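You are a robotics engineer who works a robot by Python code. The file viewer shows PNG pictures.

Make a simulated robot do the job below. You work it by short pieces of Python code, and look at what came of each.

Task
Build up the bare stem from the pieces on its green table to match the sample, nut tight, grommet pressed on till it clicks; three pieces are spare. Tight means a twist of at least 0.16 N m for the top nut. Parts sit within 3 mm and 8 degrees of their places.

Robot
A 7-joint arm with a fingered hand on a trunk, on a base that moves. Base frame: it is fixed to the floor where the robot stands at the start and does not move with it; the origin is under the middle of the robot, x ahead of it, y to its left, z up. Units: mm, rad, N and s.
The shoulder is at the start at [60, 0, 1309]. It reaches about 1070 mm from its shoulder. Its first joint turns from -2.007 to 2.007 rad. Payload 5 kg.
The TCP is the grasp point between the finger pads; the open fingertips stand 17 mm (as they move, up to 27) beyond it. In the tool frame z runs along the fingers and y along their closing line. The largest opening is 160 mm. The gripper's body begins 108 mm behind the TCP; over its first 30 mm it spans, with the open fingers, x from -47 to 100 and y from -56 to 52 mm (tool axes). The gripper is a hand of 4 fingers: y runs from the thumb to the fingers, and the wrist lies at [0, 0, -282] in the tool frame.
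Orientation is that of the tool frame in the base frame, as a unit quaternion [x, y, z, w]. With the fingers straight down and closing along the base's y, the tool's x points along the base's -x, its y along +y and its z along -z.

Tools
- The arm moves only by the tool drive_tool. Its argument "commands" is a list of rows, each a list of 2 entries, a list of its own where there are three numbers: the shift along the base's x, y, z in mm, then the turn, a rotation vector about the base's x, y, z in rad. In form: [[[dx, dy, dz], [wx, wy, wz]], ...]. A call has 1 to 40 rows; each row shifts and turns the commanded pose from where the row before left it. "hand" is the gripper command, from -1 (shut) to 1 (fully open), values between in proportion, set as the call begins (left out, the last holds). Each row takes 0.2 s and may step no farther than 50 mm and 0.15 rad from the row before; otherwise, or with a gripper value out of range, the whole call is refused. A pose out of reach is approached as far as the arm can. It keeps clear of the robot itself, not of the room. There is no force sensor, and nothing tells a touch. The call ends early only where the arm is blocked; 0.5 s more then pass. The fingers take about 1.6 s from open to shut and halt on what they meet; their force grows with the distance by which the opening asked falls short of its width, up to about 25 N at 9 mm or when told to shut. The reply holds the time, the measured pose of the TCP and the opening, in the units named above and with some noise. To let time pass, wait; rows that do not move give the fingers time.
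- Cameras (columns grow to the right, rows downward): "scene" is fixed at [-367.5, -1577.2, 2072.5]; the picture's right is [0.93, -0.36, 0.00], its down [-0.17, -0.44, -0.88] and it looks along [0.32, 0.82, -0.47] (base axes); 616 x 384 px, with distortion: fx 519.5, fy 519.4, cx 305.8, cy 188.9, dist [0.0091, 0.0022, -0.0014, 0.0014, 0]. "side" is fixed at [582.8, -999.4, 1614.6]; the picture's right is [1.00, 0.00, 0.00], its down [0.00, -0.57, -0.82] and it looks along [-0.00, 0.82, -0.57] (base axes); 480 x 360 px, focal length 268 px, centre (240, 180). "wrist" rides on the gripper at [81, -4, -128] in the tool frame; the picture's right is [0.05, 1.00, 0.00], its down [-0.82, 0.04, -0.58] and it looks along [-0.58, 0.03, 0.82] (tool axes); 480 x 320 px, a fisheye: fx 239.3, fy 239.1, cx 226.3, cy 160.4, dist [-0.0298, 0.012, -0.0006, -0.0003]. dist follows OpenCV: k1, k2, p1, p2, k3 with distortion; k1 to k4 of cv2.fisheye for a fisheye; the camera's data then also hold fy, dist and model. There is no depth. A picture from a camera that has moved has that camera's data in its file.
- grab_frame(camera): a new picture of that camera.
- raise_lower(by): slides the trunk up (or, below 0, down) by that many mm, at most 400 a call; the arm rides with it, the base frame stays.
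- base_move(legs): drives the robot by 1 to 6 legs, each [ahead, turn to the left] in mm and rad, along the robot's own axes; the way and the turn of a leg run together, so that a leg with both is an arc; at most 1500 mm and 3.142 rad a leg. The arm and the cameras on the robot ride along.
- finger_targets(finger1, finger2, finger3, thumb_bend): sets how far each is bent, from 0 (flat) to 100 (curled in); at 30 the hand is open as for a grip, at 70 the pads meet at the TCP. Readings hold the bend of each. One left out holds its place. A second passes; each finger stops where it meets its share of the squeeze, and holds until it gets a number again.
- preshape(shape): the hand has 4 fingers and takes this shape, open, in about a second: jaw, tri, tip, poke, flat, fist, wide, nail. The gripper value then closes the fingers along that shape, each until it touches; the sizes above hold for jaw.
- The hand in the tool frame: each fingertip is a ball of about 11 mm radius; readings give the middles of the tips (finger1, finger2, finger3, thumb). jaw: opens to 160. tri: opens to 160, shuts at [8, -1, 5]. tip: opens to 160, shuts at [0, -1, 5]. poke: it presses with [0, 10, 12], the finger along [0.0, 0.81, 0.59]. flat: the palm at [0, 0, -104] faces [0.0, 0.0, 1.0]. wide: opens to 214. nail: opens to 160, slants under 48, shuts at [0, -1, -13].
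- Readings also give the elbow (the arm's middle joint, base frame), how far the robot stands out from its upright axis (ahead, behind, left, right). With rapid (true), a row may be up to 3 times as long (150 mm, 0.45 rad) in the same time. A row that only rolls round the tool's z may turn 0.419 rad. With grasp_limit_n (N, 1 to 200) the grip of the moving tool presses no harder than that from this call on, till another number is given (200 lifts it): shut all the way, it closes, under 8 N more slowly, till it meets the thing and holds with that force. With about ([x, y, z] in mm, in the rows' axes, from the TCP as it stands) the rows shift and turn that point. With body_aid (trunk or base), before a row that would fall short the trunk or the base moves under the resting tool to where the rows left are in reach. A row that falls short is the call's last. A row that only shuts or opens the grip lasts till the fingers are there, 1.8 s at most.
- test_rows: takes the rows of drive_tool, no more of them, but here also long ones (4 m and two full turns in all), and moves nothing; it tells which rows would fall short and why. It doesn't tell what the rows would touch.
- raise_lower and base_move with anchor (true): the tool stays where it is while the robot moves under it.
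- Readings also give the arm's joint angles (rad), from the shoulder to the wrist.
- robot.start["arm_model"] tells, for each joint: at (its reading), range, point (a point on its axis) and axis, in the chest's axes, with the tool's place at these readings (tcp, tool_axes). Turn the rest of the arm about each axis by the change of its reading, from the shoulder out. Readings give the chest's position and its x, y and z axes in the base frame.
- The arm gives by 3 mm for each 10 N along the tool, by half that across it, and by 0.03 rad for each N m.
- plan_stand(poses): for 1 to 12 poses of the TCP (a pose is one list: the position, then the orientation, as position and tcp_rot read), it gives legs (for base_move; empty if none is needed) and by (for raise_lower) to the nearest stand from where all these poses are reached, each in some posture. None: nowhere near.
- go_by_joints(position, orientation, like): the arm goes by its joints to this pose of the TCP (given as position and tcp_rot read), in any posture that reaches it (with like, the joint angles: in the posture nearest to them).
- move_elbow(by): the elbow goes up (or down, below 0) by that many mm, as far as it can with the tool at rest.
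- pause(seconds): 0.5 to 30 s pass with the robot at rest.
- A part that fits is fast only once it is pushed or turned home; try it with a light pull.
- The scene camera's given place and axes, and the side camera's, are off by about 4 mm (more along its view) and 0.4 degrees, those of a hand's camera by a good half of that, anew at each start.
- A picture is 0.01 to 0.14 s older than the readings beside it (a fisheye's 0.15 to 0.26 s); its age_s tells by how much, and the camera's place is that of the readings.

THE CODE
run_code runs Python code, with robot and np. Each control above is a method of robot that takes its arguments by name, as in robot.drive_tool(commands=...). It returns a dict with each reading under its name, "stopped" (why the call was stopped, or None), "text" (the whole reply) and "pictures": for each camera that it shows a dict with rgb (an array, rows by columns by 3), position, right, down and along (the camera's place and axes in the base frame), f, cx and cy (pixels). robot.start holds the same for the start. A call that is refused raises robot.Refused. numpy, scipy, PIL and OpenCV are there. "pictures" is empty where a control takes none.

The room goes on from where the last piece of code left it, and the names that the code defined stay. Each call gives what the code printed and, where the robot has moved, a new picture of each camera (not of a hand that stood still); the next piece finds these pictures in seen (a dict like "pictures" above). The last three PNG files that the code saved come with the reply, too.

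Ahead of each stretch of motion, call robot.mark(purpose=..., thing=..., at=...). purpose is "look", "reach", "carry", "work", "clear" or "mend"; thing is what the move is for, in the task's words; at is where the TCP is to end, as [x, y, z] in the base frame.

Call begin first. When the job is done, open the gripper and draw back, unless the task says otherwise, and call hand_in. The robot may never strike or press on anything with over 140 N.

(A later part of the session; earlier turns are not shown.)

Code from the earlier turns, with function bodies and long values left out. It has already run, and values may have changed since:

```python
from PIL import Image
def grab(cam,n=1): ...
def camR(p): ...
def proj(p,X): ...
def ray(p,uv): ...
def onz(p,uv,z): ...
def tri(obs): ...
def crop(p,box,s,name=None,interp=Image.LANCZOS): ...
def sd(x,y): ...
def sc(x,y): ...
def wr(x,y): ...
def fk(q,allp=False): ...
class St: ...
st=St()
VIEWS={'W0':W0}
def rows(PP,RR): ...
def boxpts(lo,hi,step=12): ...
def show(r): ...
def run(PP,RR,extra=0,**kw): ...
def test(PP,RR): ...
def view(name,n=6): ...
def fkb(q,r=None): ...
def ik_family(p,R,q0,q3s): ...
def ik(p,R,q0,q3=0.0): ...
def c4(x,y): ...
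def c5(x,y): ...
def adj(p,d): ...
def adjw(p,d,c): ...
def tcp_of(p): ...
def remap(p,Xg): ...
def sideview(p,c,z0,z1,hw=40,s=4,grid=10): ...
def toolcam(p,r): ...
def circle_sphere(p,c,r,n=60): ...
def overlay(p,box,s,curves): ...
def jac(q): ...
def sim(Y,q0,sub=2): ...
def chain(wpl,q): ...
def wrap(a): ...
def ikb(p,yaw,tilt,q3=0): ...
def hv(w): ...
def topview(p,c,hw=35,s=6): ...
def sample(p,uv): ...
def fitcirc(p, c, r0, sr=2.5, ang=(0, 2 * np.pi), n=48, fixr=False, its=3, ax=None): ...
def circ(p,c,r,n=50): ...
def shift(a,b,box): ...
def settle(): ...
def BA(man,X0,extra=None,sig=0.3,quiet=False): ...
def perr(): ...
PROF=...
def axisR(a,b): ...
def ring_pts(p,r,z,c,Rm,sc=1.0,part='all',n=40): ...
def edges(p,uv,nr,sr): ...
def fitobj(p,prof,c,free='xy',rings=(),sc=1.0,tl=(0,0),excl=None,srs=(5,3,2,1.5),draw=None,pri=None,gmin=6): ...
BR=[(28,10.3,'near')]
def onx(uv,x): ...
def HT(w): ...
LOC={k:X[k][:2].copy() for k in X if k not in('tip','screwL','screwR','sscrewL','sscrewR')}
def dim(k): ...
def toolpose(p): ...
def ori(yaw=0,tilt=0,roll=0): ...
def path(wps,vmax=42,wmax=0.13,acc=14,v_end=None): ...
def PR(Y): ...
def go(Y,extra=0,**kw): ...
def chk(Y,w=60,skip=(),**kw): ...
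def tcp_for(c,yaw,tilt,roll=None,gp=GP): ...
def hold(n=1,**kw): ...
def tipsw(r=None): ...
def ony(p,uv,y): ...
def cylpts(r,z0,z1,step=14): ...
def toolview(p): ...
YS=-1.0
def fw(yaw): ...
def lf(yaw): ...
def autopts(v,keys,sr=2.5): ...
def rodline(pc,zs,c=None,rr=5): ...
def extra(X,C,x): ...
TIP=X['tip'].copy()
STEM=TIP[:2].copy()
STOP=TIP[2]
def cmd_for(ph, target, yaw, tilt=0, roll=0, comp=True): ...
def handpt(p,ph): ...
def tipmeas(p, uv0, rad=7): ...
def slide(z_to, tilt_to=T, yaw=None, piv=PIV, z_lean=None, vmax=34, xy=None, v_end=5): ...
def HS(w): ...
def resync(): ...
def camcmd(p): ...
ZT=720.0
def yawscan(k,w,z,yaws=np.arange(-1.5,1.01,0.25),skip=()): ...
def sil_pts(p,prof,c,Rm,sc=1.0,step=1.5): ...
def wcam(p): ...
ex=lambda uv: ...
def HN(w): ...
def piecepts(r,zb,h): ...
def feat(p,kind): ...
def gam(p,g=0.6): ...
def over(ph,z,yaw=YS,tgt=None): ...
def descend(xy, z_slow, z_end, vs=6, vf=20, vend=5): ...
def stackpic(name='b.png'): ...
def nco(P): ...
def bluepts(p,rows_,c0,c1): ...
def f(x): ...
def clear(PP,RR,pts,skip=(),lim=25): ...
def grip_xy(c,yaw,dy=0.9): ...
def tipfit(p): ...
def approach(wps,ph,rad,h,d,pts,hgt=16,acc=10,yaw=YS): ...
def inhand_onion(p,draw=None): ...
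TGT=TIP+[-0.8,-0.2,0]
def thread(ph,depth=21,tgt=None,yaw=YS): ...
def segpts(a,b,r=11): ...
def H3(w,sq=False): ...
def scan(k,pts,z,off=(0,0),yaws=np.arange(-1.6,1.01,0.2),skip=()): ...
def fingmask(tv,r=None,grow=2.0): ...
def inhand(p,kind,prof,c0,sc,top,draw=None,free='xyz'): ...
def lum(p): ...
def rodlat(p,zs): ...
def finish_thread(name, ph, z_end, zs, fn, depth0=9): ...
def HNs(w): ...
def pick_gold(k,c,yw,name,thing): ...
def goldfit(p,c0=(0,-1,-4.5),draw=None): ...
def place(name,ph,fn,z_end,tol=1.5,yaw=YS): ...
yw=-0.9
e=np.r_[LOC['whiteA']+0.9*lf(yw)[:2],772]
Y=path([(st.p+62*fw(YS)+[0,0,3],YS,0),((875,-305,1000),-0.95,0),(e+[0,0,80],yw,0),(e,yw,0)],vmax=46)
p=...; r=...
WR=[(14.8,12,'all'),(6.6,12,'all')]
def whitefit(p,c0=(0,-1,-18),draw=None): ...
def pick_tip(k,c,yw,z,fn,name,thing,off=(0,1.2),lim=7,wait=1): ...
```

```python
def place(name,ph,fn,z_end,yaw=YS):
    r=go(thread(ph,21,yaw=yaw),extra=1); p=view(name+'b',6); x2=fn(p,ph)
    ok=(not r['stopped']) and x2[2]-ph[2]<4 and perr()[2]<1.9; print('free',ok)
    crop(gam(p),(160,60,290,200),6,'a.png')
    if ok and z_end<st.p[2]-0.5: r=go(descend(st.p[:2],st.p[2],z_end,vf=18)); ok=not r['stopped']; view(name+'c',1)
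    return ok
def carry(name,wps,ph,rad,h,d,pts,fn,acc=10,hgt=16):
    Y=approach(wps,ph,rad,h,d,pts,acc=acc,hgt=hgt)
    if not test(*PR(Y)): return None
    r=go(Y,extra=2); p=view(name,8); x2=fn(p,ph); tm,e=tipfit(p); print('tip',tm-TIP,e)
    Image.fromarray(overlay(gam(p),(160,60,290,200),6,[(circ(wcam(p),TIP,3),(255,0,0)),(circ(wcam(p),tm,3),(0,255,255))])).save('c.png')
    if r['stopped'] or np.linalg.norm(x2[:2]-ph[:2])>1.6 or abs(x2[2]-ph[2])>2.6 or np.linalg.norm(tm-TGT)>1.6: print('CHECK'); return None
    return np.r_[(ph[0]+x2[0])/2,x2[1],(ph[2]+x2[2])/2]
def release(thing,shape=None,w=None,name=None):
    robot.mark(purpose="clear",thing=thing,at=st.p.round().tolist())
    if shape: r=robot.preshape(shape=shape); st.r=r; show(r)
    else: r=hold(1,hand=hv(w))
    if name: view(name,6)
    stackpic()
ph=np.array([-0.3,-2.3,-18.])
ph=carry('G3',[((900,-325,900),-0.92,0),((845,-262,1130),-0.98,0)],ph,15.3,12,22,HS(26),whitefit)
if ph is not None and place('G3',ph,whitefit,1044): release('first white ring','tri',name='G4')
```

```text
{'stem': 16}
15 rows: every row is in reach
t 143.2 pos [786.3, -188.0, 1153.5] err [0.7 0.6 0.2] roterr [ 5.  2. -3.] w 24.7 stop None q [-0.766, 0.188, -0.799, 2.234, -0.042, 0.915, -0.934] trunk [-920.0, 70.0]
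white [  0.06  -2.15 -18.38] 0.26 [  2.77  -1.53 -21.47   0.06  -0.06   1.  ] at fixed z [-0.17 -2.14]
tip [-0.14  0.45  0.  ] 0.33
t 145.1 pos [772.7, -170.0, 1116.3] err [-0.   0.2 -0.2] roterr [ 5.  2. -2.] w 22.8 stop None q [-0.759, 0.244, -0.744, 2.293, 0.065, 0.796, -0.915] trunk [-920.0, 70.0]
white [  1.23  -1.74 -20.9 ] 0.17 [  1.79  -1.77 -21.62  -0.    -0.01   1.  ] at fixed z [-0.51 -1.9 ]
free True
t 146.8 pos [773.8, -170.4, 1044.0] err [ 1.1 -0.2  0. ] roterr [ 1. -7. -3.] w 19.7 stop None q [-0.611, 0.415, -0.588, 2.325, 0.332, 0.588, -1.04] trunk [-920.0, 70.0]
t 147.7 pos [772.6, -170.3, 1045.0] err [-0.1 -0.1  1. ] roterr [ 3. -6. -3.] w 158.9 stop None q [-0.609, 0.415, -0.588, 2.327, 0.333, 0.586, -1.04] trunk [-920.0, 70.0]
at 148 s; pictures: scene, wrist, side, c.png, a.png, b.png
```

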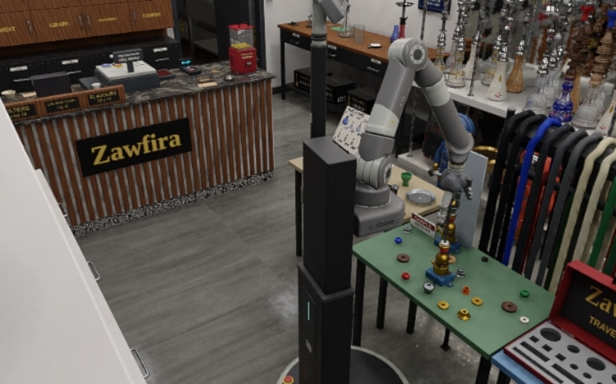

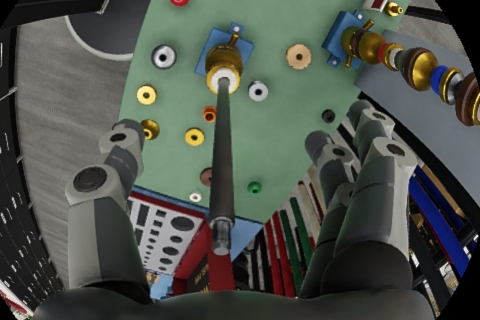

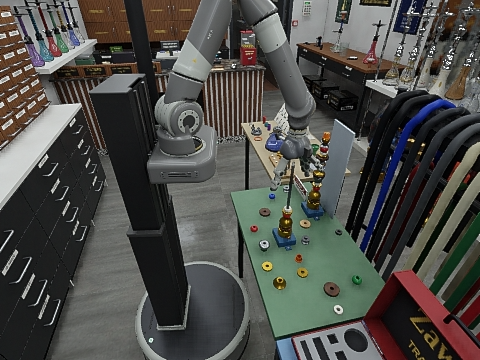

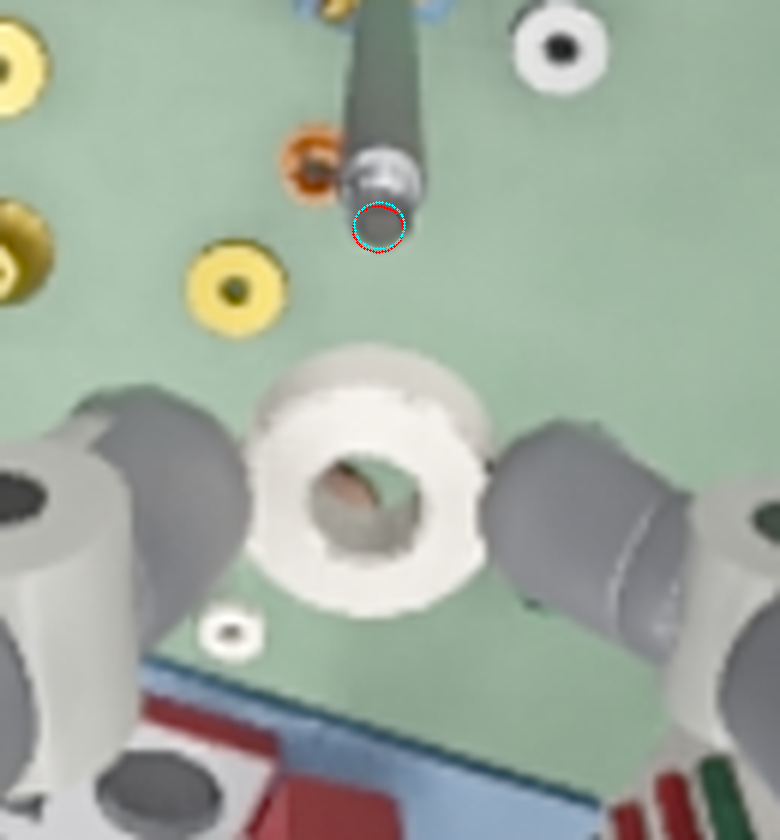

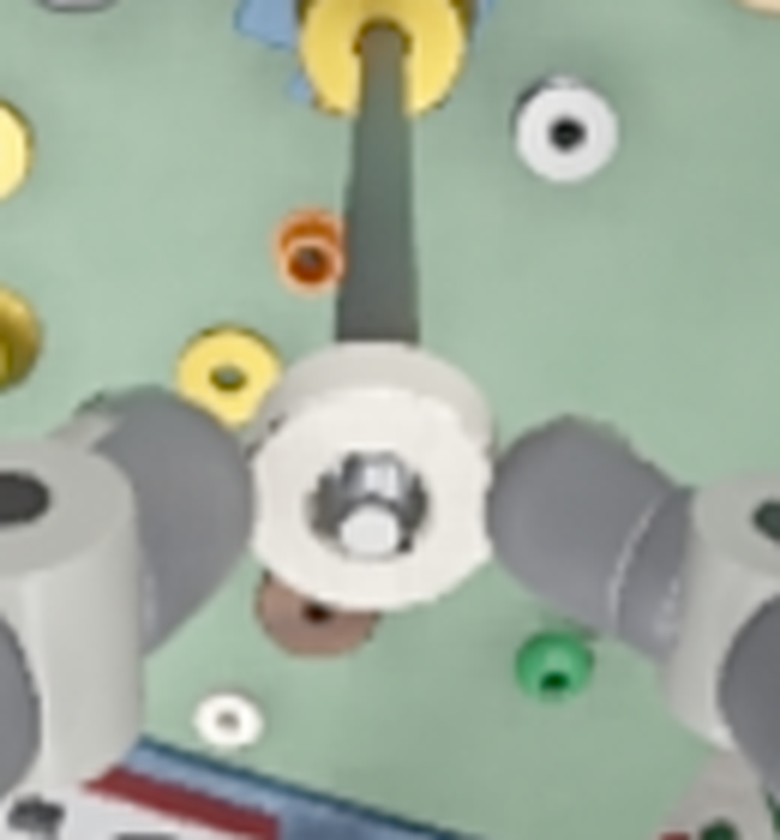

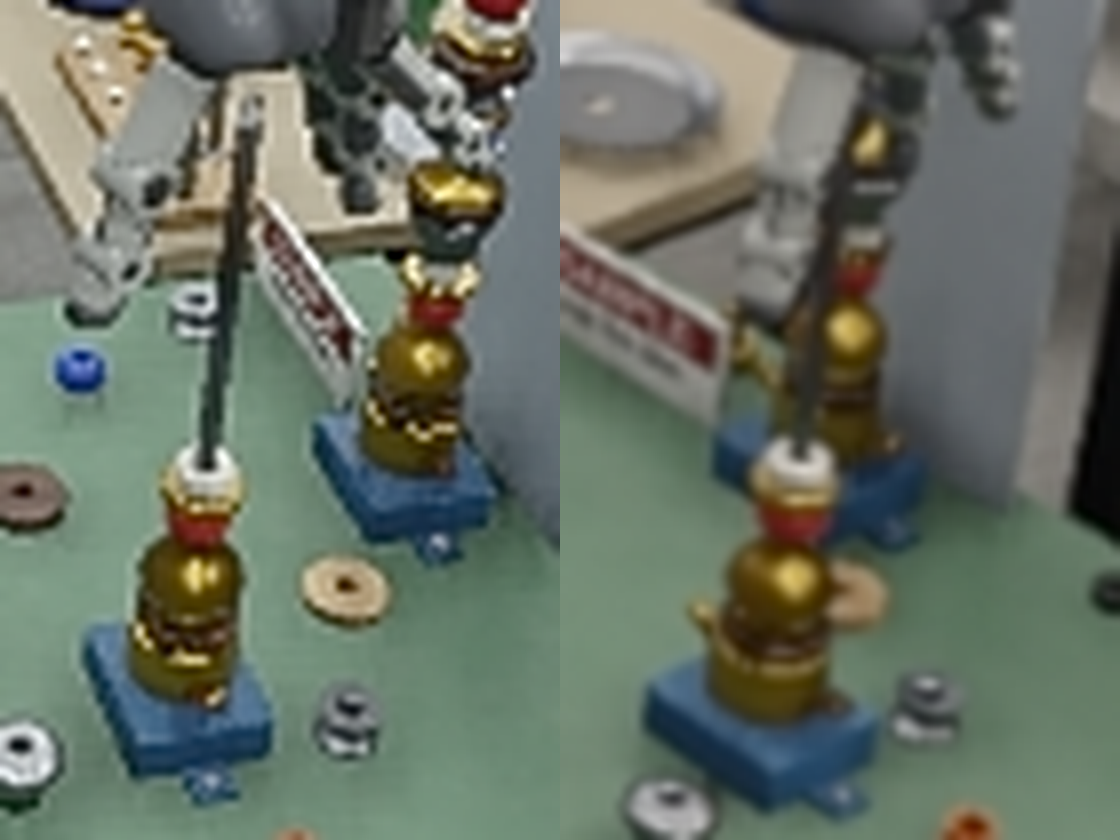

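```python
st.stack=898.
STK=[(786,798,28),(798,806,21.5),(806,854,27.5),(854,878,18),(878,886,21.5),(886,898,15.5)]
scan('cbell',H3(64),752.5,(9,1.5),np.arange(-2.2,1.3,0.15))
scan('cbell',H3(50,True),752.5,(9,1.5),np.arange(-2.2,1.3,0.15))
scan('gbell',H3(44),745,(12,1.5),np.arange(-2.2,1.3,0.15))
scan('brownB',H3(72),738,(9,1.5),np.arange(-2.2,1.3,0.15))
scan('brownC',H3(72),738,(9,1.5),np.arange(-2.2,1.3,0.15))
```

```text
cbell -2.2:0stack -2.1:7hub -1.9:4hub -1.8:3hub -1.6:3hub -1.5:0stack -1.3:0stack -1.2:0stack -1.0:0stack -0.9:0stack -0.7:0stem -0.6:0stem -0.4:0stack -0.3:0stack -0.1:6stack 0.0:15stack 0.2:21stack 0.3:22stack 0.5:14redB 0.6:13redB 0.8:15redB 0.9:22stack 1.1:18hub 1.2:13hub
cbell -2.2:0stack -2.1:9hub -1.9:6hub -1.8:6hub -1.6:5stack -1.5:0stack -1.3:0stack -1.2:0stack -1.0:0stack -0.9:0stack -0.7:0stem -0.6:0stem -0.4:0stack -0.3:0stack -0.1:0hub 0.0:5hub 0.2:19hub 0.3:15redB 0.5:1redB 0.6:0redB 0.8:0redB 0.9:1redB 1.1:15redB 1.2:17hub
gbell -2.2:33goldC -2.1:38goldC -1.9:37goldB -1.8:33goldB -1.6:32goldB -1.5:29brownC -1.3:30brownC -1.2:33goldB -1.0:27goldB -0.9:23goldB -0.7:24goldB -0.6:10gromme -0.4:5gromme -0.3:6gromme -0.1:16goldC 0.0:16goldC 0.2:16goldC 0.3:17goldC 0.5:8cbell 0.6:7cbell 0.8:16cbell 0.9:18goldC 1.1:20goldC 1.2:23goldC
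brownB -2.2:0hub -2.1:14hub -1.9:30hub -1.8:39tan -1.6:40tan -1.5:49tan -1.3:56blue -1.2:49blue -1.0:42blue -0.9:37blue -0.7:36blue -0.6:36blue -0.4:18blue -0.3:1blue -0.1:0blue 0.0:0blue 0.2:9blue 0.3:27blue 0.5:42hub 0.6:47hub 0.8:52hub 0.9:60 1.1:60 1.2:60
brownC -2.2:27whiteB -2.1:33green -1.9:26green -1.8:20green -1.6:17green -1.5:18green -1.3:23green -1.2:10green -1.0:2green -0.9:1green -0.7:10green -0.6:11whiteB -0.4:6whiteB -0.3:4whiteB -0.1:3whiteB 0.0:7whiteB 0.2:11whiteB 0.3:17whiteB 0.5:24whiteB 0.6:29gromme 0.8:17gromme 0.9:14gromme 1.1:14goldB 1.2:14goldB
at 148 s; pictures: none, as the robot has not moved
```

```python
PROF['vase']=[(13.5,0),(13.7,3),(16.5,10),(20,18),(23.3,26),(24,29.5),(22.5,33),(18,36),(12,38)]
yw=0.2; e=np.r_[LOC['cbell']+9*fw(yw)[:2]+1.5*lf(yw)[:2],795]
Y=path([(np.r_[STEM-22*fw(-0.35)[:2],1040],-0.35,0),((712,-198,1005),0.12,0),((694,-221,890),yw,0),(e,yw,0)],vmax=44,wmax=0.14)
print(clear(*PR(Y),np.vstack([H3(64),H3(160)]),lim=40))
if test(*PR(Y)):
    robot.mark(purpose="reach",thing="chrome vase",at=np.r_[e[:2],752].round().tolist())
    r=go(Y,extra=2,hand=hv(66)); p=view('H1',8); pc=wcam(p); print(r['fingertips'])
    xv,e_,n=fitobj(pc,PROF['vase'],[*LOC['cbell'],ZT],'xys',srs=(8,5,3,2),excl=fingmask(toolview(p)),draw='a.png'); print(xv,e_,LOC['cbell'])
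    print(fitcirc(lum(pc),xv[:3]+[0,0,38],7,sr=2))
```

```text
{'stem': 3, 'stack': 22, 'cbell': 27, 'redB': 34}
16 rows: every row is in reach
t 151.5 pos [687.5, -226.5, 794.9] err [-0.1 -1.2 -0.1] roterr [ 2.  2. -6.] w 65.9 stop None q [0.201, 1.059, 0.099, 2.339, 0.407, -0.305, -2.115] trunk [-920.0, 70.0]
[[30.3, 44.1, 7.8], [0.3, 42.9, 6.6], [-29.5, 123.2, -13.4], [0.7, -46.1, 4.5]]
[ 677.11 -230.17  720.      0.      0.      0.91] 0.44 [ 679.08 -228.52]
(array([ 678.3 , -228.32,  758.  ]), np.float64(7.370056853532301), 0.17934077127933246)
at 152 s; pictures: scene, wrist, side, a.png
```

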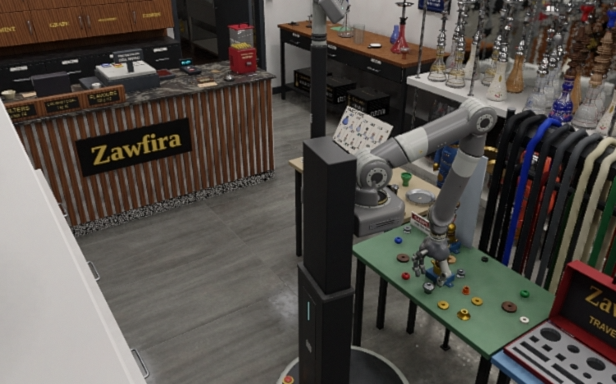

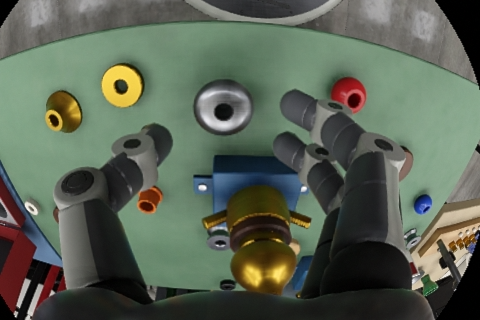

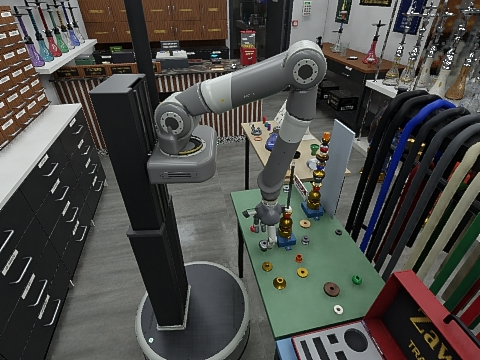

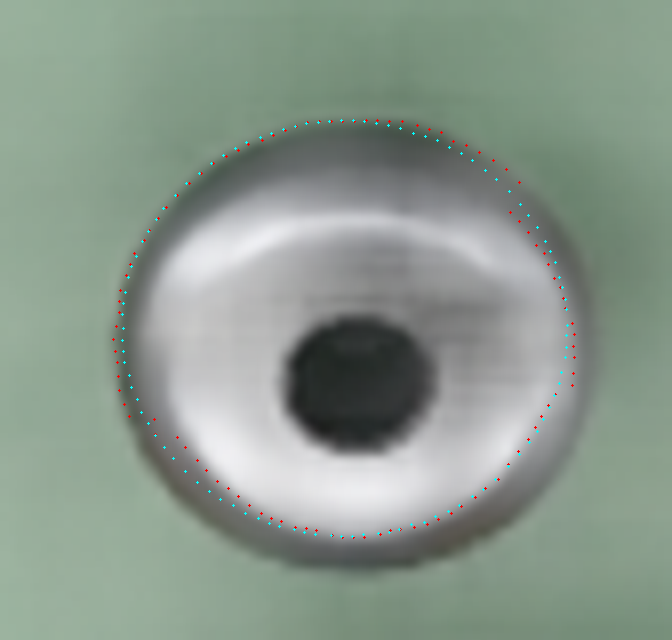

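```python
xv,e_,n=fitobj(feat(pc,'nogreen'),PROF['vase'],[678.3,-228.3,ZT],'xys',srs=(4,3,2),excl=fingmask(toolview(p)),draw='b.png'); print(xv,e_)
VSC=xv[5]
def vasefit(p,c0,draw=None):
    tv=toolview(p); fm=fingmask(tv,p['read']); a,e,n=fitobj(feat(tv,'nogreen'),PROF['vase'],c0,'xyz',sc=VSC,excl=fm,draw=draw,srs=(4,3,2,1.5)); t=fitcirc(lum(tv),a[:3]+[0,0,38],7.3,sr=2); t2=fitcirc(lum(tv),np.array(c0)+[0,0,38],7.3,sr=3)
    print('vase',a[:3],e,'hole',(t[0]-a[:3])[:2].round(2),round(t[1],2),'hole at fixed z',t2[0].round(2)); return a[:3]
if abs(VSC-1)<0.05 and np.linalg.norm(xv[:2]-[678.3,-228.3])<2:
    x1=pick_tip('cbell',xv[:2],yw,752.6,vasefit,'H2','chrome vase',off=(9,1.5),lim=7,wait=2)
```

```text
[ 678.82 -227.99  720.      0.      0.      0.97] 0.2
t 152.8 pos [686.9, -223.7, 753.5] err [-0.4  1.   0.9] roterr [ 2.  4. -6.] w 65.9 stop None q [0.201, 1.183, 0.098, 2.257, 0.391, -0.354, -2.086] trunk [-920.0, 70.0]
vase [-10.52  -1.78 -32.67] 0.27 hole [-0.23 -0.48] 7.26 hole at fixed z [-10.8   -2.26   5.4 ]
t 154.3 pos [686.9, -223.6, 753.8] err [-0.4  1.1  1.2] roterr [ 2.  2. -6.] w 37.4 stop None q [0.202, 1.182, 0.099, 2.258, 0.391, -0.354, -2.086] trunk [-920.0, 70.0]
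[[29.7, 24.0, 7.6], [0.3, 33.2, 7.1], [-29.5, 123.2, -13.4], [0.2, -34.6, 4.2]]
t 155.2 pos [687.0, -223.7, 753.7] err [-0.3  1.   1.1] roterr [ 2.  2. -6.] w 37.4 stop None q [0.202, 1.183, 0.099, 2.258, 0.391, -0.356, -2.086] trunk [-920.0, 70.0]
[[30.6, 24.5, 5.8], [-0.2, 31.3, 6.8], [-30.2, 111.3, -4.4], [0.3, -33.7, 3.9]]
t 156.9 pos [687.1, -224.9, 793.0] err [-0.2 -0.2  0.4] roterr [ 2.  2. -6.] w 37.5 stop None q [0.188, 1.063, 0.091, 2.337, 0.379, -0.307, -2.079] trunk [-920.0, 70.0]
[[30.6, 24.5, 5.8], [-0.2, 31.3, 6.8], [-30.2, 94.6, 3.8], [0.3, -33.7, 3.9]]
vase [-10.52   0.07 -29.38] 0.29 hole [-1.1  -0.63] 7.12 hole at fixed z [-9.69 -0.51  5.4 ]
at 157 s; pictures: scene, wrist, side, b.png, a.png
```

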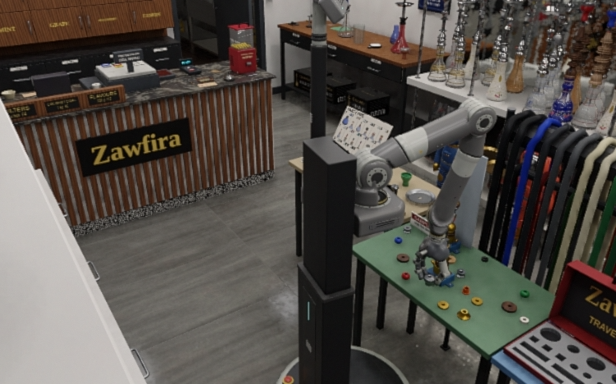

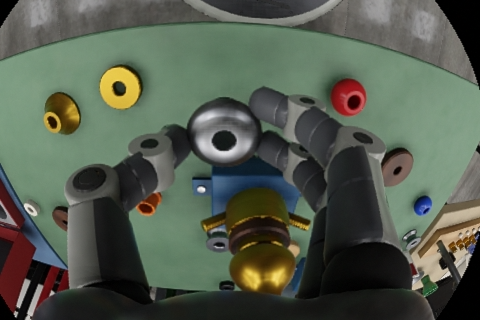

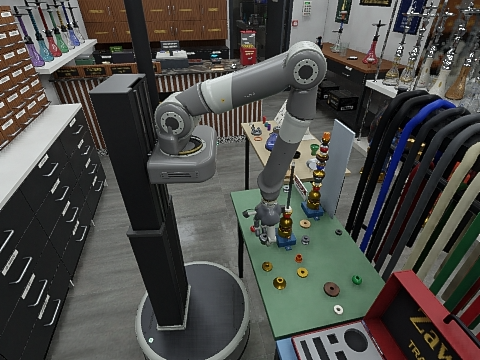

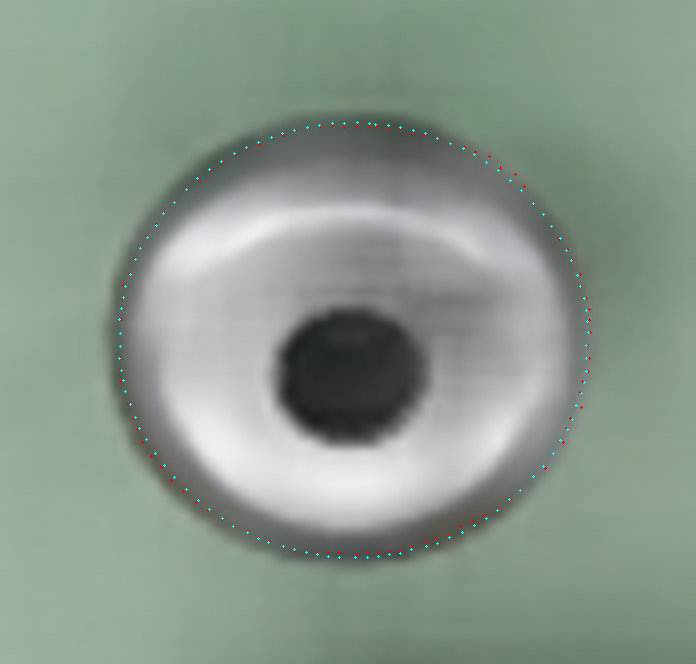

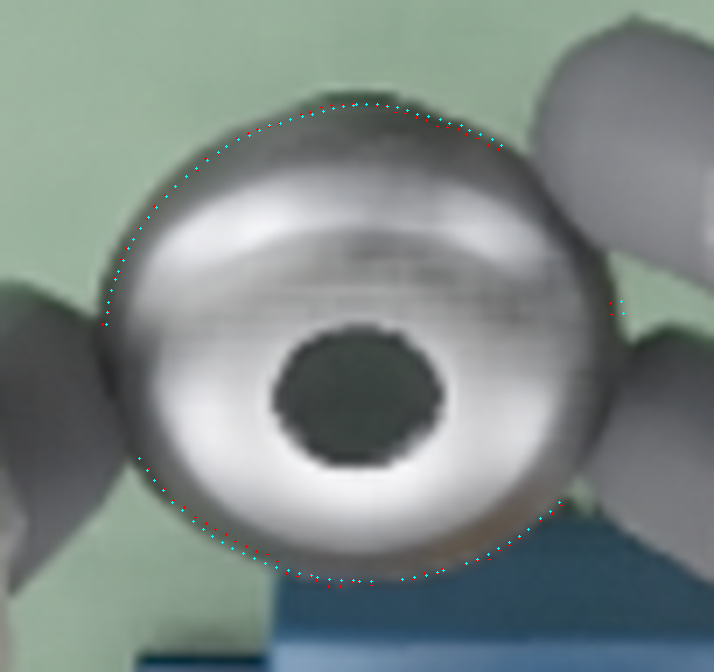

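```python
_edges=edges
def edges(p,uv,nr,sr):
    if not p.get('pol'): return _edges(p,uv,nr,sr)
    d=np.linspace(-sr,sr,int(sr*8)+1); G=uv[:,None,:]+nr[:,None,:]*d[None,:,None]
    I=sample(p,G)[...,0]; g=np.clip(np.gradient(I,axis=1)*p['pol'],0,None)*4*1.7; g2=g*np.exp(-0.5*(d/(sr*0.9))**2)
    j=g2.argmax(1); off=np.zeros(len(uv)); gm=g[np.arange(len(uv)),j]
    for i in range(len(uv)):
        w=np.clip(g[i]-0.5*gm[i],0,None)*(abs(d-d[j[i]])<1.1); off[i]=(w*d).sum()/max(w.sum(),1e-9)
    return off,gm
def lump(p,s=1):
    q=lum(p); q['pol']=s; return q
PROF['vase']=[(14,0),(14,3),(16.5,10),(20,18),(23.3,26),(24,29.5),(22.5,33),(18,36),(12,38)]
print(fitobj(lump(wcam(VIEWS['H1'])),PROF['vase'],[678.5,-228.2,ZT],'xys',srs=(3,2,1.5)))
for v in ('H2a','H2b'):
    tv=toolview(VIEWS[v]); fm=fingmask(tv,VIEWS[v]['read'])
    for fr in('xys','xyz','xyzab'): print(v,fr,fitobj(lump(tv),PROF['vase'],[-10,-1,-33],fr,excl=fm,srs=(4,3,2,1.5),draw={'H2a':'b.png','H2b':'a.png'}[v]))
```

```text
(array([ 678.99, -228.39,  720.  ,    0.  ,    0.  ,    1.01]), 0.17, 111)
H2a xys (array([ -9.79,  -2.19, -33.  ,   0.  ,   0.  ,   1.  ]), 0.2, 121)
H2a xyz (array([ -9.82,  -2.18, -32.93,   0.  ,   0.  ,   1.  ]), 0.18, 121)
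H2a xyzab (array([-10.57,  -1.98, -32.68,   0.01,   0.03,   1.  ]), 0.14, 119)
H2b xys (array([ -8.83,  -0.52, -33.  ,   0.  ,   0.  ,   1.01]), 0.19, 68)
H2b xyz (array([ -9.9 ,  -0.53, -31.05,   0.  ,   0.  ,   1.  ]), 0.23, 69)
H2b xyzab (array([-10.68,  -1.  , -30.77,  -0.02,   0.02,   1.  ]), 0.11, 69)
at 157 s; pictures: b.png, a.png
```

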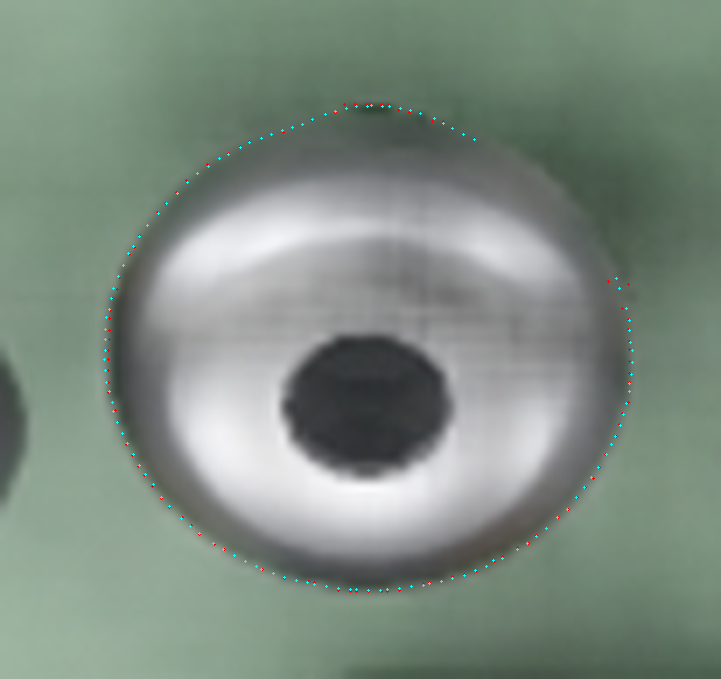

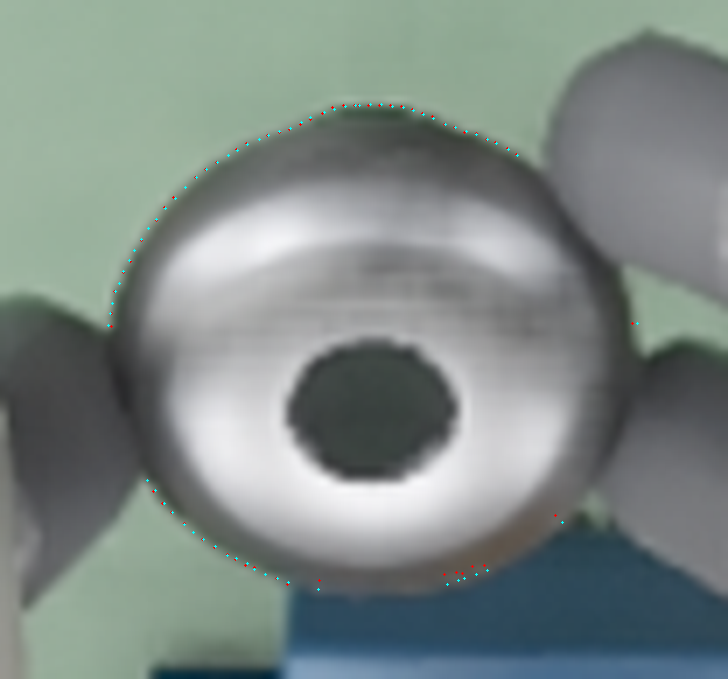

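```python
def vasefit(p,c0,draw=None):
    tv=toolview(p); fm=fingmask(tv,p['read']); a,e,n=fitobj(lump(tv),PROF['vase'],c0,'xyz',excl=fm,draw=draw,srs=(3,2,1.5)); t=fitcirc(lum(tv),np.array(c0)+[0,0,38],7.3,sr=3)
    print('vase',a[:3],e,'hole at fixed z',t[0].round(2),round(t[1],2)); return a[:3]
def safe(Y,pts,skip=('table',),mn=9,lim=40):
    d=clear(*PR(Y),pts,skip=skip,lim=lim); print('clear',d); return (not d or min(d.values())>=mn) and test(*PR(Y))
ph=np.array([-9.9,-0.9,-31.]); vasefit(VIEWS['H2b'],ph)
e=over(ph,STOP+15,yw,TGT)-67*fw(yw)
Y=path([((693,-220,900),yw,0),((702,-205,1040),yw,0),(e,yw,0)],vmax=44,acc=10)
if safe(Y,np.vstack([H3(40,True),piecepts(24,ph[2],38)+[-ph[0],ph[1],0]])):
    r=go(Y,extra=2); p=view('H3',8); x2=vasefit(p,ph); tm,e_=tipfit(p); print('tip',tm-TIP,e_, rodlat(p,np.arange(905,1000,10)).round(1).tolist())
    Image.fromarray(overlay(gam(p),(160,60,290,200),6,[(circ(wcam(p),TIP,3),(255,0,0)),(circ(wcam(p),tm,3),(0,255,255))])).save('c.png')
```

```text
vase [ -9.85  -0.53 -31.21] 0.19 hole at fixed z [-10.65  -0.54   7.  ] 7.21
clear {'stem': 23, 'stack': 21, 'hub': 37}
13 rows: every row is in reach
t 160.1 pos [714.2, -180.9, 1166.5] err [-0.5  0.8  1.2] roterr [ 2.  2. -6.] w 37.5 stop None q [-0.419, -0.054, -0.354, 2.41, -0.265, 0.915, -1.883] trunk [-920.0, 70.0]
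vase [ -9.51  -0.59 -31.57] 0.18 hole at fixed z [-10.53  -0.59   7.  ] 7.18
tip [ 0.68 -0.55  0.  ] 0.12 [[905.0, -0.9], [915.0, 0.0]]
at 160 s; pictures: scene, wrist, side, c.png
```

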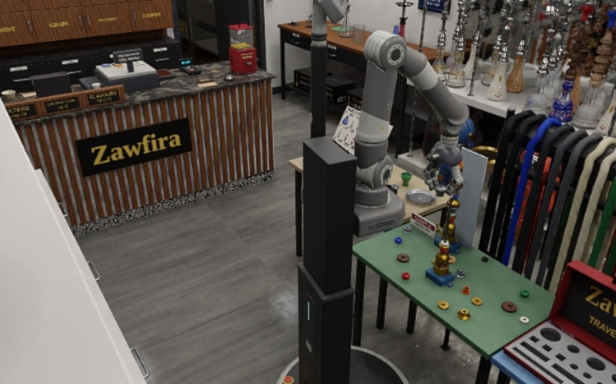

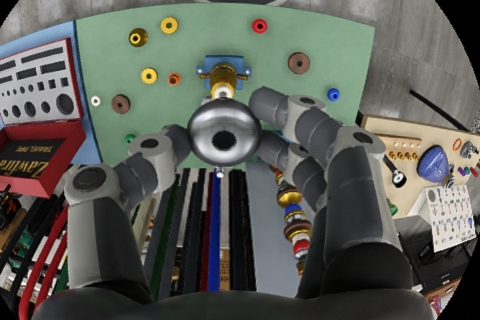

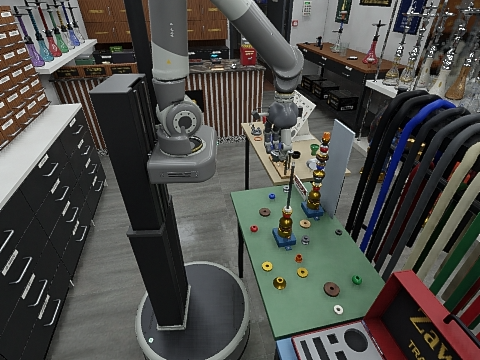

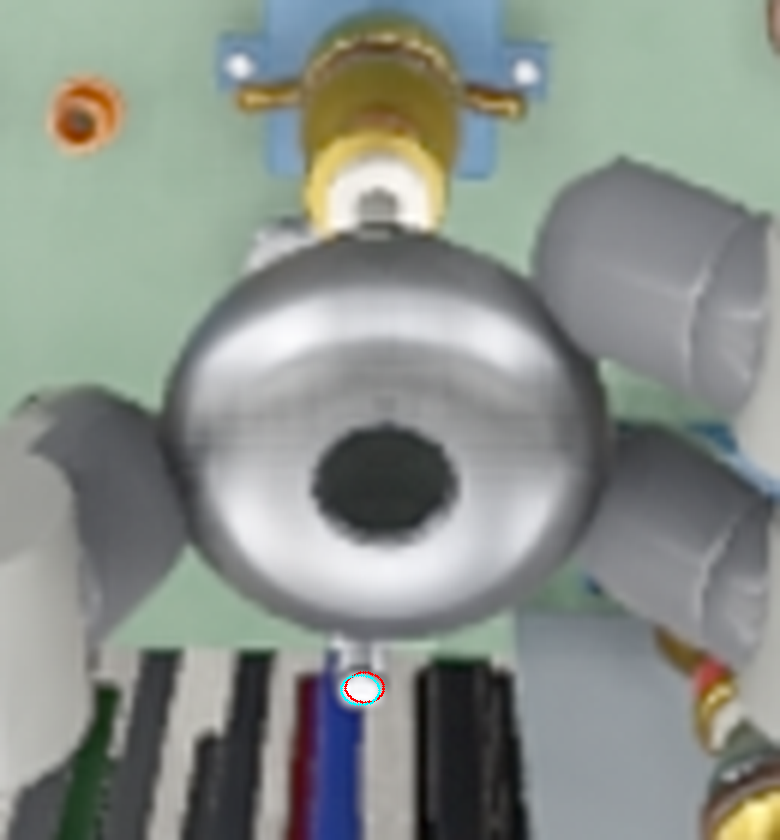

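```python
def tgt(yaw): return TIP-0.28*fw(yaw)-0.72*lf(yaw)
def place(name,ph,fn,z_end,yaw=YS):
    r=go(thread(ph,21,tgt=tgt(yaw),yaw=yaw),extra=1); p=view(name+'b',6); x2=fn(p,ph)
    ok=(not r['stopped']) and x2[2]-ph[2]<4 and perr()[2]<2.1; print('free',ok)
    crop(gam(p),(160,60,290,200),6,'a.png')
    if ok and z_end<st.p[2]-0.5: r=go(descend(st.p[:2],st.p[2],z_end,vf=18)); ok=not r['stopped']; view(name+'c',1)
    return ok
ph=np.array([-9.8,-0.7,-31.3])
if place('H3',ph,vasefit,1044,yaw=yw): release('chrome vase',w=72,name='H4')
```

```text
t 162.5 pos [780.9, -169.3, 1129.3] err [-0.1 -0.1 -0.3] roterr [ 2.  4. -6.] w 37.5 stop None q [-0.387, 0.187, -0.337, 2.258, -0.119, 0.829, -1.957] trunk [-920.0, 70.0]
vase [ -9.42  -0.52 -31.82] 0.29 hole at fixed z [-10.25  -0.54   6.7 ] 7.19
free True
t 164.0 pos [781.0, -169.6, 1043.4] err [ 0.  -0.4 -0.6] roterr [ 2.  4. -6.] w 37.5 stop None q [-0.342, 0.386, -0.297, 2.295, 0.091, 0.571, -2.011] trunk [-920.0, 70.0]
t 165.7 pos [780.0, -168.0, 1044.3] err [-1.   1.2  0.3] roterr [ 2.  2. -6.] w 71.2 stop None q [-0.342, 0.384, -0.295, 2.295, 0.093, 0.571, -2.011] trunk [-920.0, 70.0]
at 166 s; pictures: scene, wrist, side, a.png, b.png
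```

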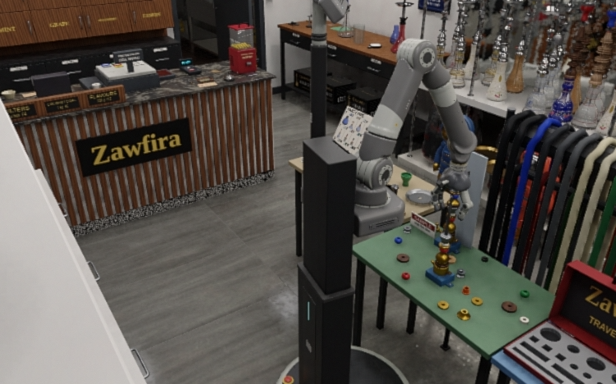

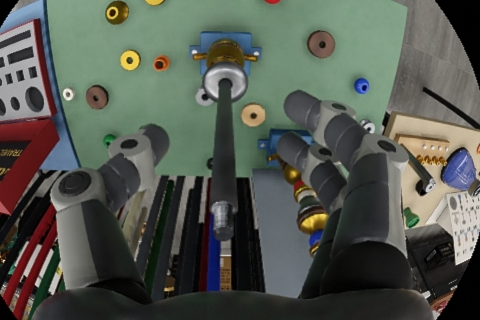

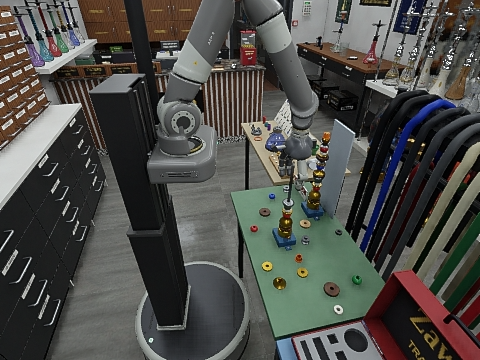

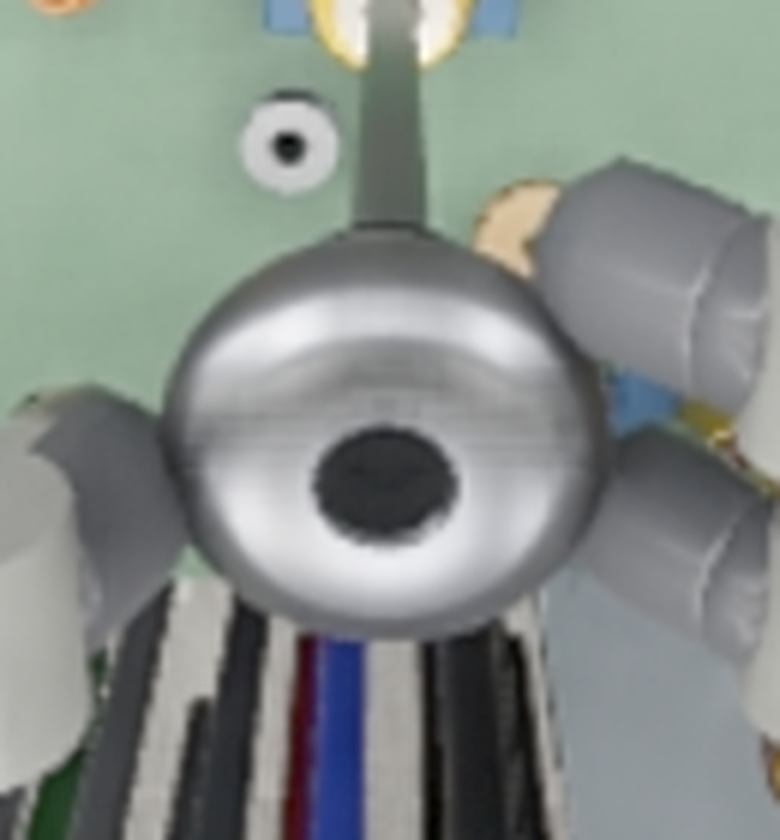

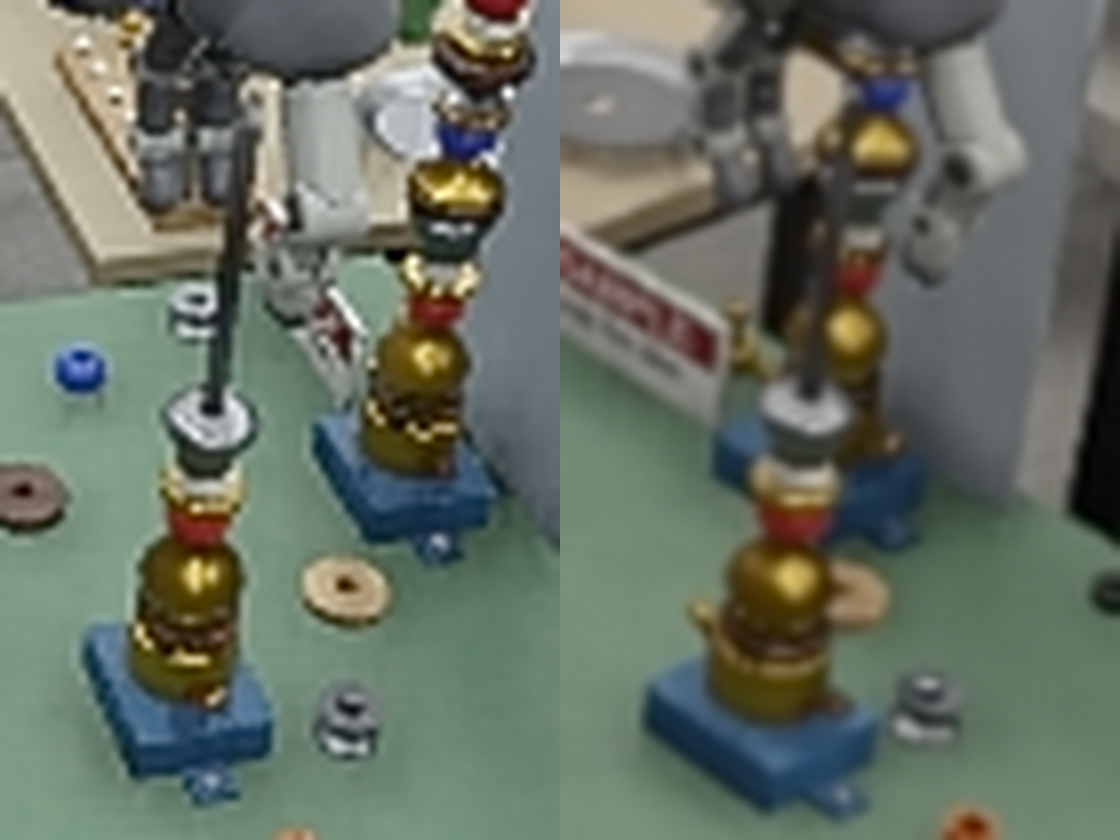

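```python
st.stack=936.
yw=0.45; e=np.r_[LOC['brownB']+9*fw(yw)[:2]+1.5*lf(yw)[:2],775]
Y=path([(st.p-52*fw(0.2),0.2,0),((708,-120,1030),0.28,0),((705,-15,900),0.42,0),(e,yw,0)],vmax=46)
if safe(Y,H3(72)):
    robot.mark(purpose="reach",thing="second wooden disc",at=np.r_[e[:2],738].round().tolist())
    r=go(Y,extra=2,hand=hv(74)); p=view('I1',8); pc=wcam(p); print(r['fingertips'])
    xb,e_,n=fitobj(pc,PROF['brown'],[*LOC['brownB'],ZT],'xys',BR,srs=(8,5,3,2),excl=fingmask(toolview(p)),draw='a.png'); print(xb,e_,LOC['brownB'])
```

```text
clear {'stem': 23, 'brownB': 32}
13 rows: every row is in reach
t 168.9 pos [706.5, 5.4, 774.1] err [-0.1  0.9 -0.9] roterr [ 3.  5. -4.] w 73.0 stop None q [-0.541, 1.1, 0.019, 2.089, 0.286, -0.054, -1.684] trunk [-920.0, 70.0]
[[29.6, 46.6, 6.5], [-0.3, 47.5, 7.3], [-30.6, 125.0, -14.6], [0.2, -48.9, 4.4]]
[701.76  -0.67 720.     0.     0.     1.01] 0.13 [699.14  -0.75]
at 169 s; pictures: scene, wrist, side, a.png
```

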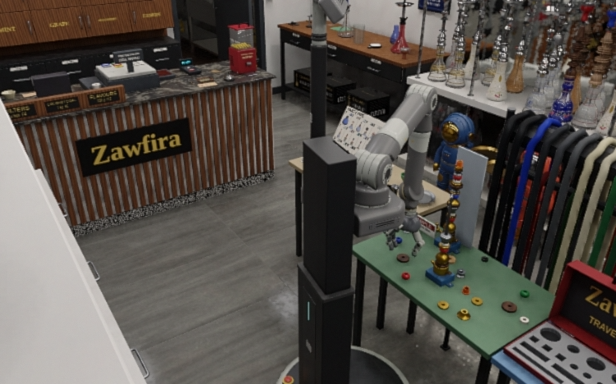

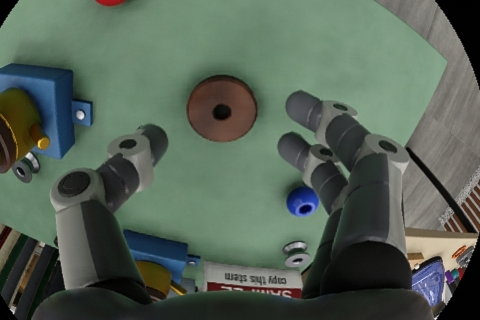

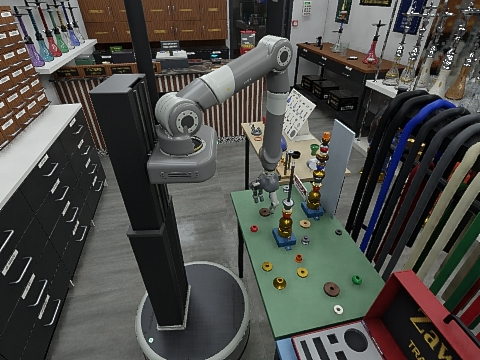

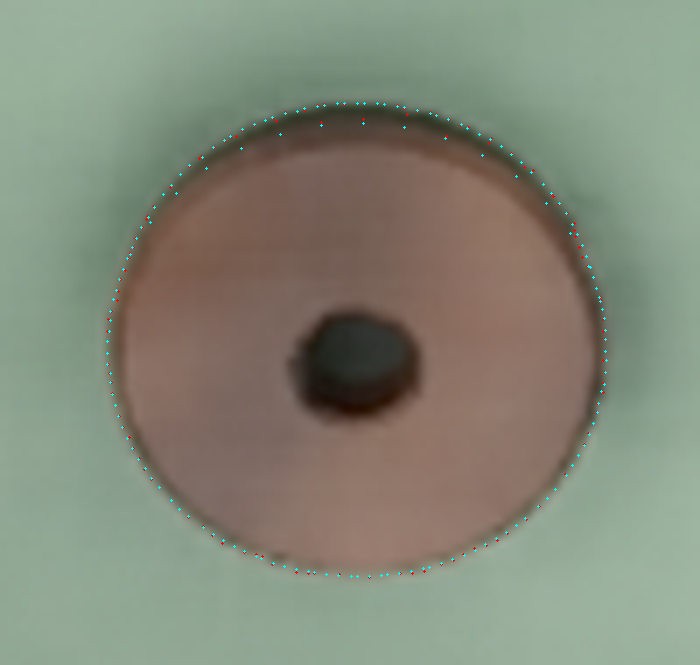

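```python
def brownfit(p,c0,draw=None):
    tv=toolview(p); fm=fingmask(tv,p['read']); a,e,n=fitobj(tv,PROF['brown'],c0,'xyz',BR,excl=fm,draw=draw); b=fitobj(tv,PROF['brown'],a[:3],'xyzab',BR,excl=fm)[0]
    print('brown',a[:3],e,b[:5]); return a[:3]
x1=pick_tip('brownB',[701.5,-0.7],yw,737.7,brownfit,'I2','second wooden disc',off=(7,1.2),lim=7,wait=1)
```

```text
t 170.3 pos [706.6, 4.4, 739.4] err [-0.7  1.   1.7] roterr [ 5.  5. -4.] w 73.0 stop None q [-0.529, 1.197, 0.028, 2.021, 0.279, -0.089, -1.669] trunk [-920.0, 70.0]
brown [ -9.3   -1.39 -17.12] 0.15 [ -9.08  -1.39 -17.45  -0.01  -0.01]
t 171.4 pos [706.3, 4.5, 739.5] err [-1.   1.1  1.8] roterr [ 5.  5. -4.] w 50.9 stop None q [-0.527, 1.196, 0.03, 2.023, 0.278, -0.089, -1.67] trunk [-920.0, 70.0]
[[29.4, 35.0, 6.5], [0.4, 37.7, 6.9], [-30.6, 125.0, -14.6], [0.2, -37.7, 4.3]]
t 172.1 pos [706.5, 4.2, 739.4] err [-0.8  0.8  1.7] roterr [ 3.  3. -4.] w 46.5 stop None q [-0.531, 1.196, 0.026, 2.021, 0.279, -0.087, -1.669] trunk [-920.0, 70.0]
[[30.3, 31.3, 6.6], [0.0, 37.3, 5.8], [-29.8, 119.8, -10.9], [0.5, -35.4, 3.5]]
t 173.7 pos [706.4, 2.7, 777.6] err [-0.9 -0.7 -0.1] roterr [ 3.  3. -4.] w 45.8 stop None q [-0.541, 1.091, 0.017, 2.093, 0.262, -0.047, -1.665] trunk [-920.0, 70.0]
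[[30.3, 31.3, 6.6], [0.0, 37.3, 5.8], [-29.5, 95.3, 3.7], [0.5, -35.4, 3.5]]
brown [ -9.33   1.19 -17.4 ] 0.21 [ -8.94   1.12 -18.01  -0.01  -0.03]
at 174 s; pictures: scene, wrist, side, a.png
```

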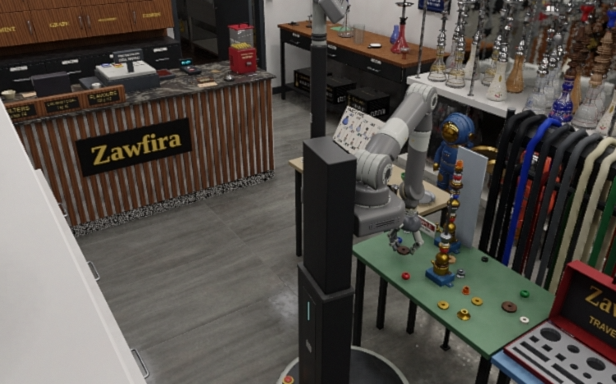

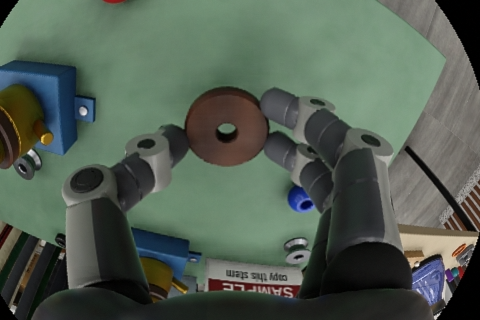

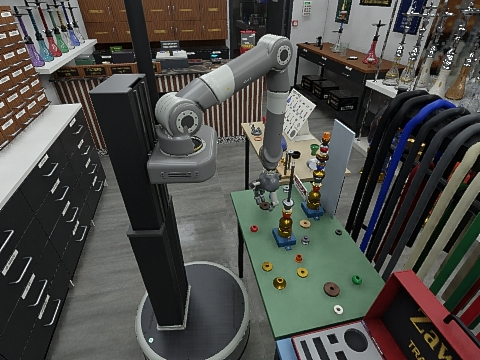

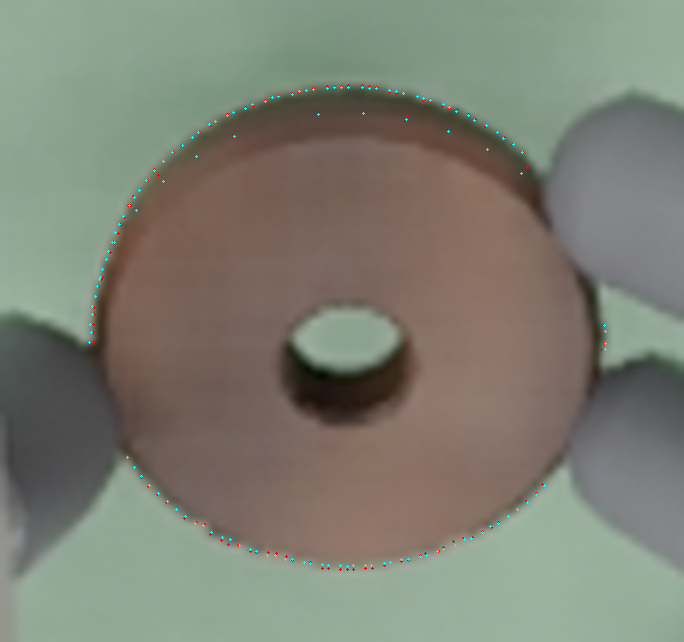

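```python
def carry(name,wps,ph,rad,h,d,pts,fn,acc=10,hgt=16,yaw=YS):
    e=over(ph,STOP+hgt,yaw,tgt(yaw))+d*fw(yaw); Y=path(wps+[(e,yaw,0)],vmax=44,acc=acc,wmax=0.14)
    if not safe(Y,np.vstack([pts,piecepts(rad,ph[2],h)+[-ph[0],ph[1],0]])): return None
    r=go(Y,extra=2); p=view(name,8); x2=fn(p,ph); tm,e=tipfit(p); dt=tm-tgt(yaw); print('tip fwd,left',round(dt@fw(yaw),2),round(dt@lf(yaw),2),e)
    Image.fromarray(overlay(gam(p),(160,60,290,200),6,[(circ(wcam(p),TIP,3),(255,0,0)),(circ(wcam(p),tm,3),(0,255,255))])).save('c.png')
    if r['stopped'] or np.linalg.norm(x2[:2]-ph[:2])>1.6 or abs(x2[2]-ph[2])>2.6 or np.linalg.norm(dt)>1.8: print('CHECK'); return None
    return np.r_[(ph[0]+x2[0])/2,x2[1],(ph[2]+x2[2])/2]
ph=np.array([-9.2,1.15,-17.6])
ph=carry('I3',[((705,-10,900),0.1,0),((722,-60,1100),-0.65,0)],ph,28,12,-66,H3(46,True),brownfit,hgt=14)
if ph is not None and place('I3',ph,brownfit,1044): release('second wooden disc','tip',name='I4')
```

```text
clear {'stem': 36, 'blue': 37}
15 rows: every row is in reach
t 177.2 pos [739.1, -122.9, 1150.0] err [-0.1  1.1 -0.9] roterr [ 4. -2. -3.] w 45.4 stop None q [-1.101, 0.099, -0.918, 2.334, -0.108, 0.871, -0.656] trunk [-920.0, 70.0]
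brown [ -9.23   1.32 -17.24] 0.21 [ -8.81   1.24 -17.96  -0.01  -0.02]
tip fwd,left 0.6 -0.1 0.09
t 179.4 pos [776.2, -178.9, 1115.7] err [1.4 0.8 0. ] roterr [ 2. -1. -3.] w 45.4 stop None q [-0.874, 0.286, -0.901, 2.29, 0.141, 0.815, -1.018] trunk [-920.0, 70.0]
brown [ -9.38   1.35 -16.86] 0.2 [ -8.7    1.23 -17.99  -0.01  -0.04]
free True
t 181.1 pos [776.1, -178.9, 1044.0] err [1.3 0.8 0. ] roterr [ 4. -0. -6.] w 42.3 stop None q [-0.691, 0.45, -0.707, 2.316, 0.417, 0.635, -1.161] trunk [-920.0, 70.0]
t 182.0 pos [775.4, -179.3, 1043.9] err [ 0.6  0.4 -0.1] roterr [ 4. -2. -3.] w 159.1 stop None q [-0.688, 0.45, -0.705, 2.32, 0.421, 0.63, -1.166] trunk [-920.0, 70.0]
at 182 s; pictures: scene, wrist, side, c.png, a.png, b.png
```

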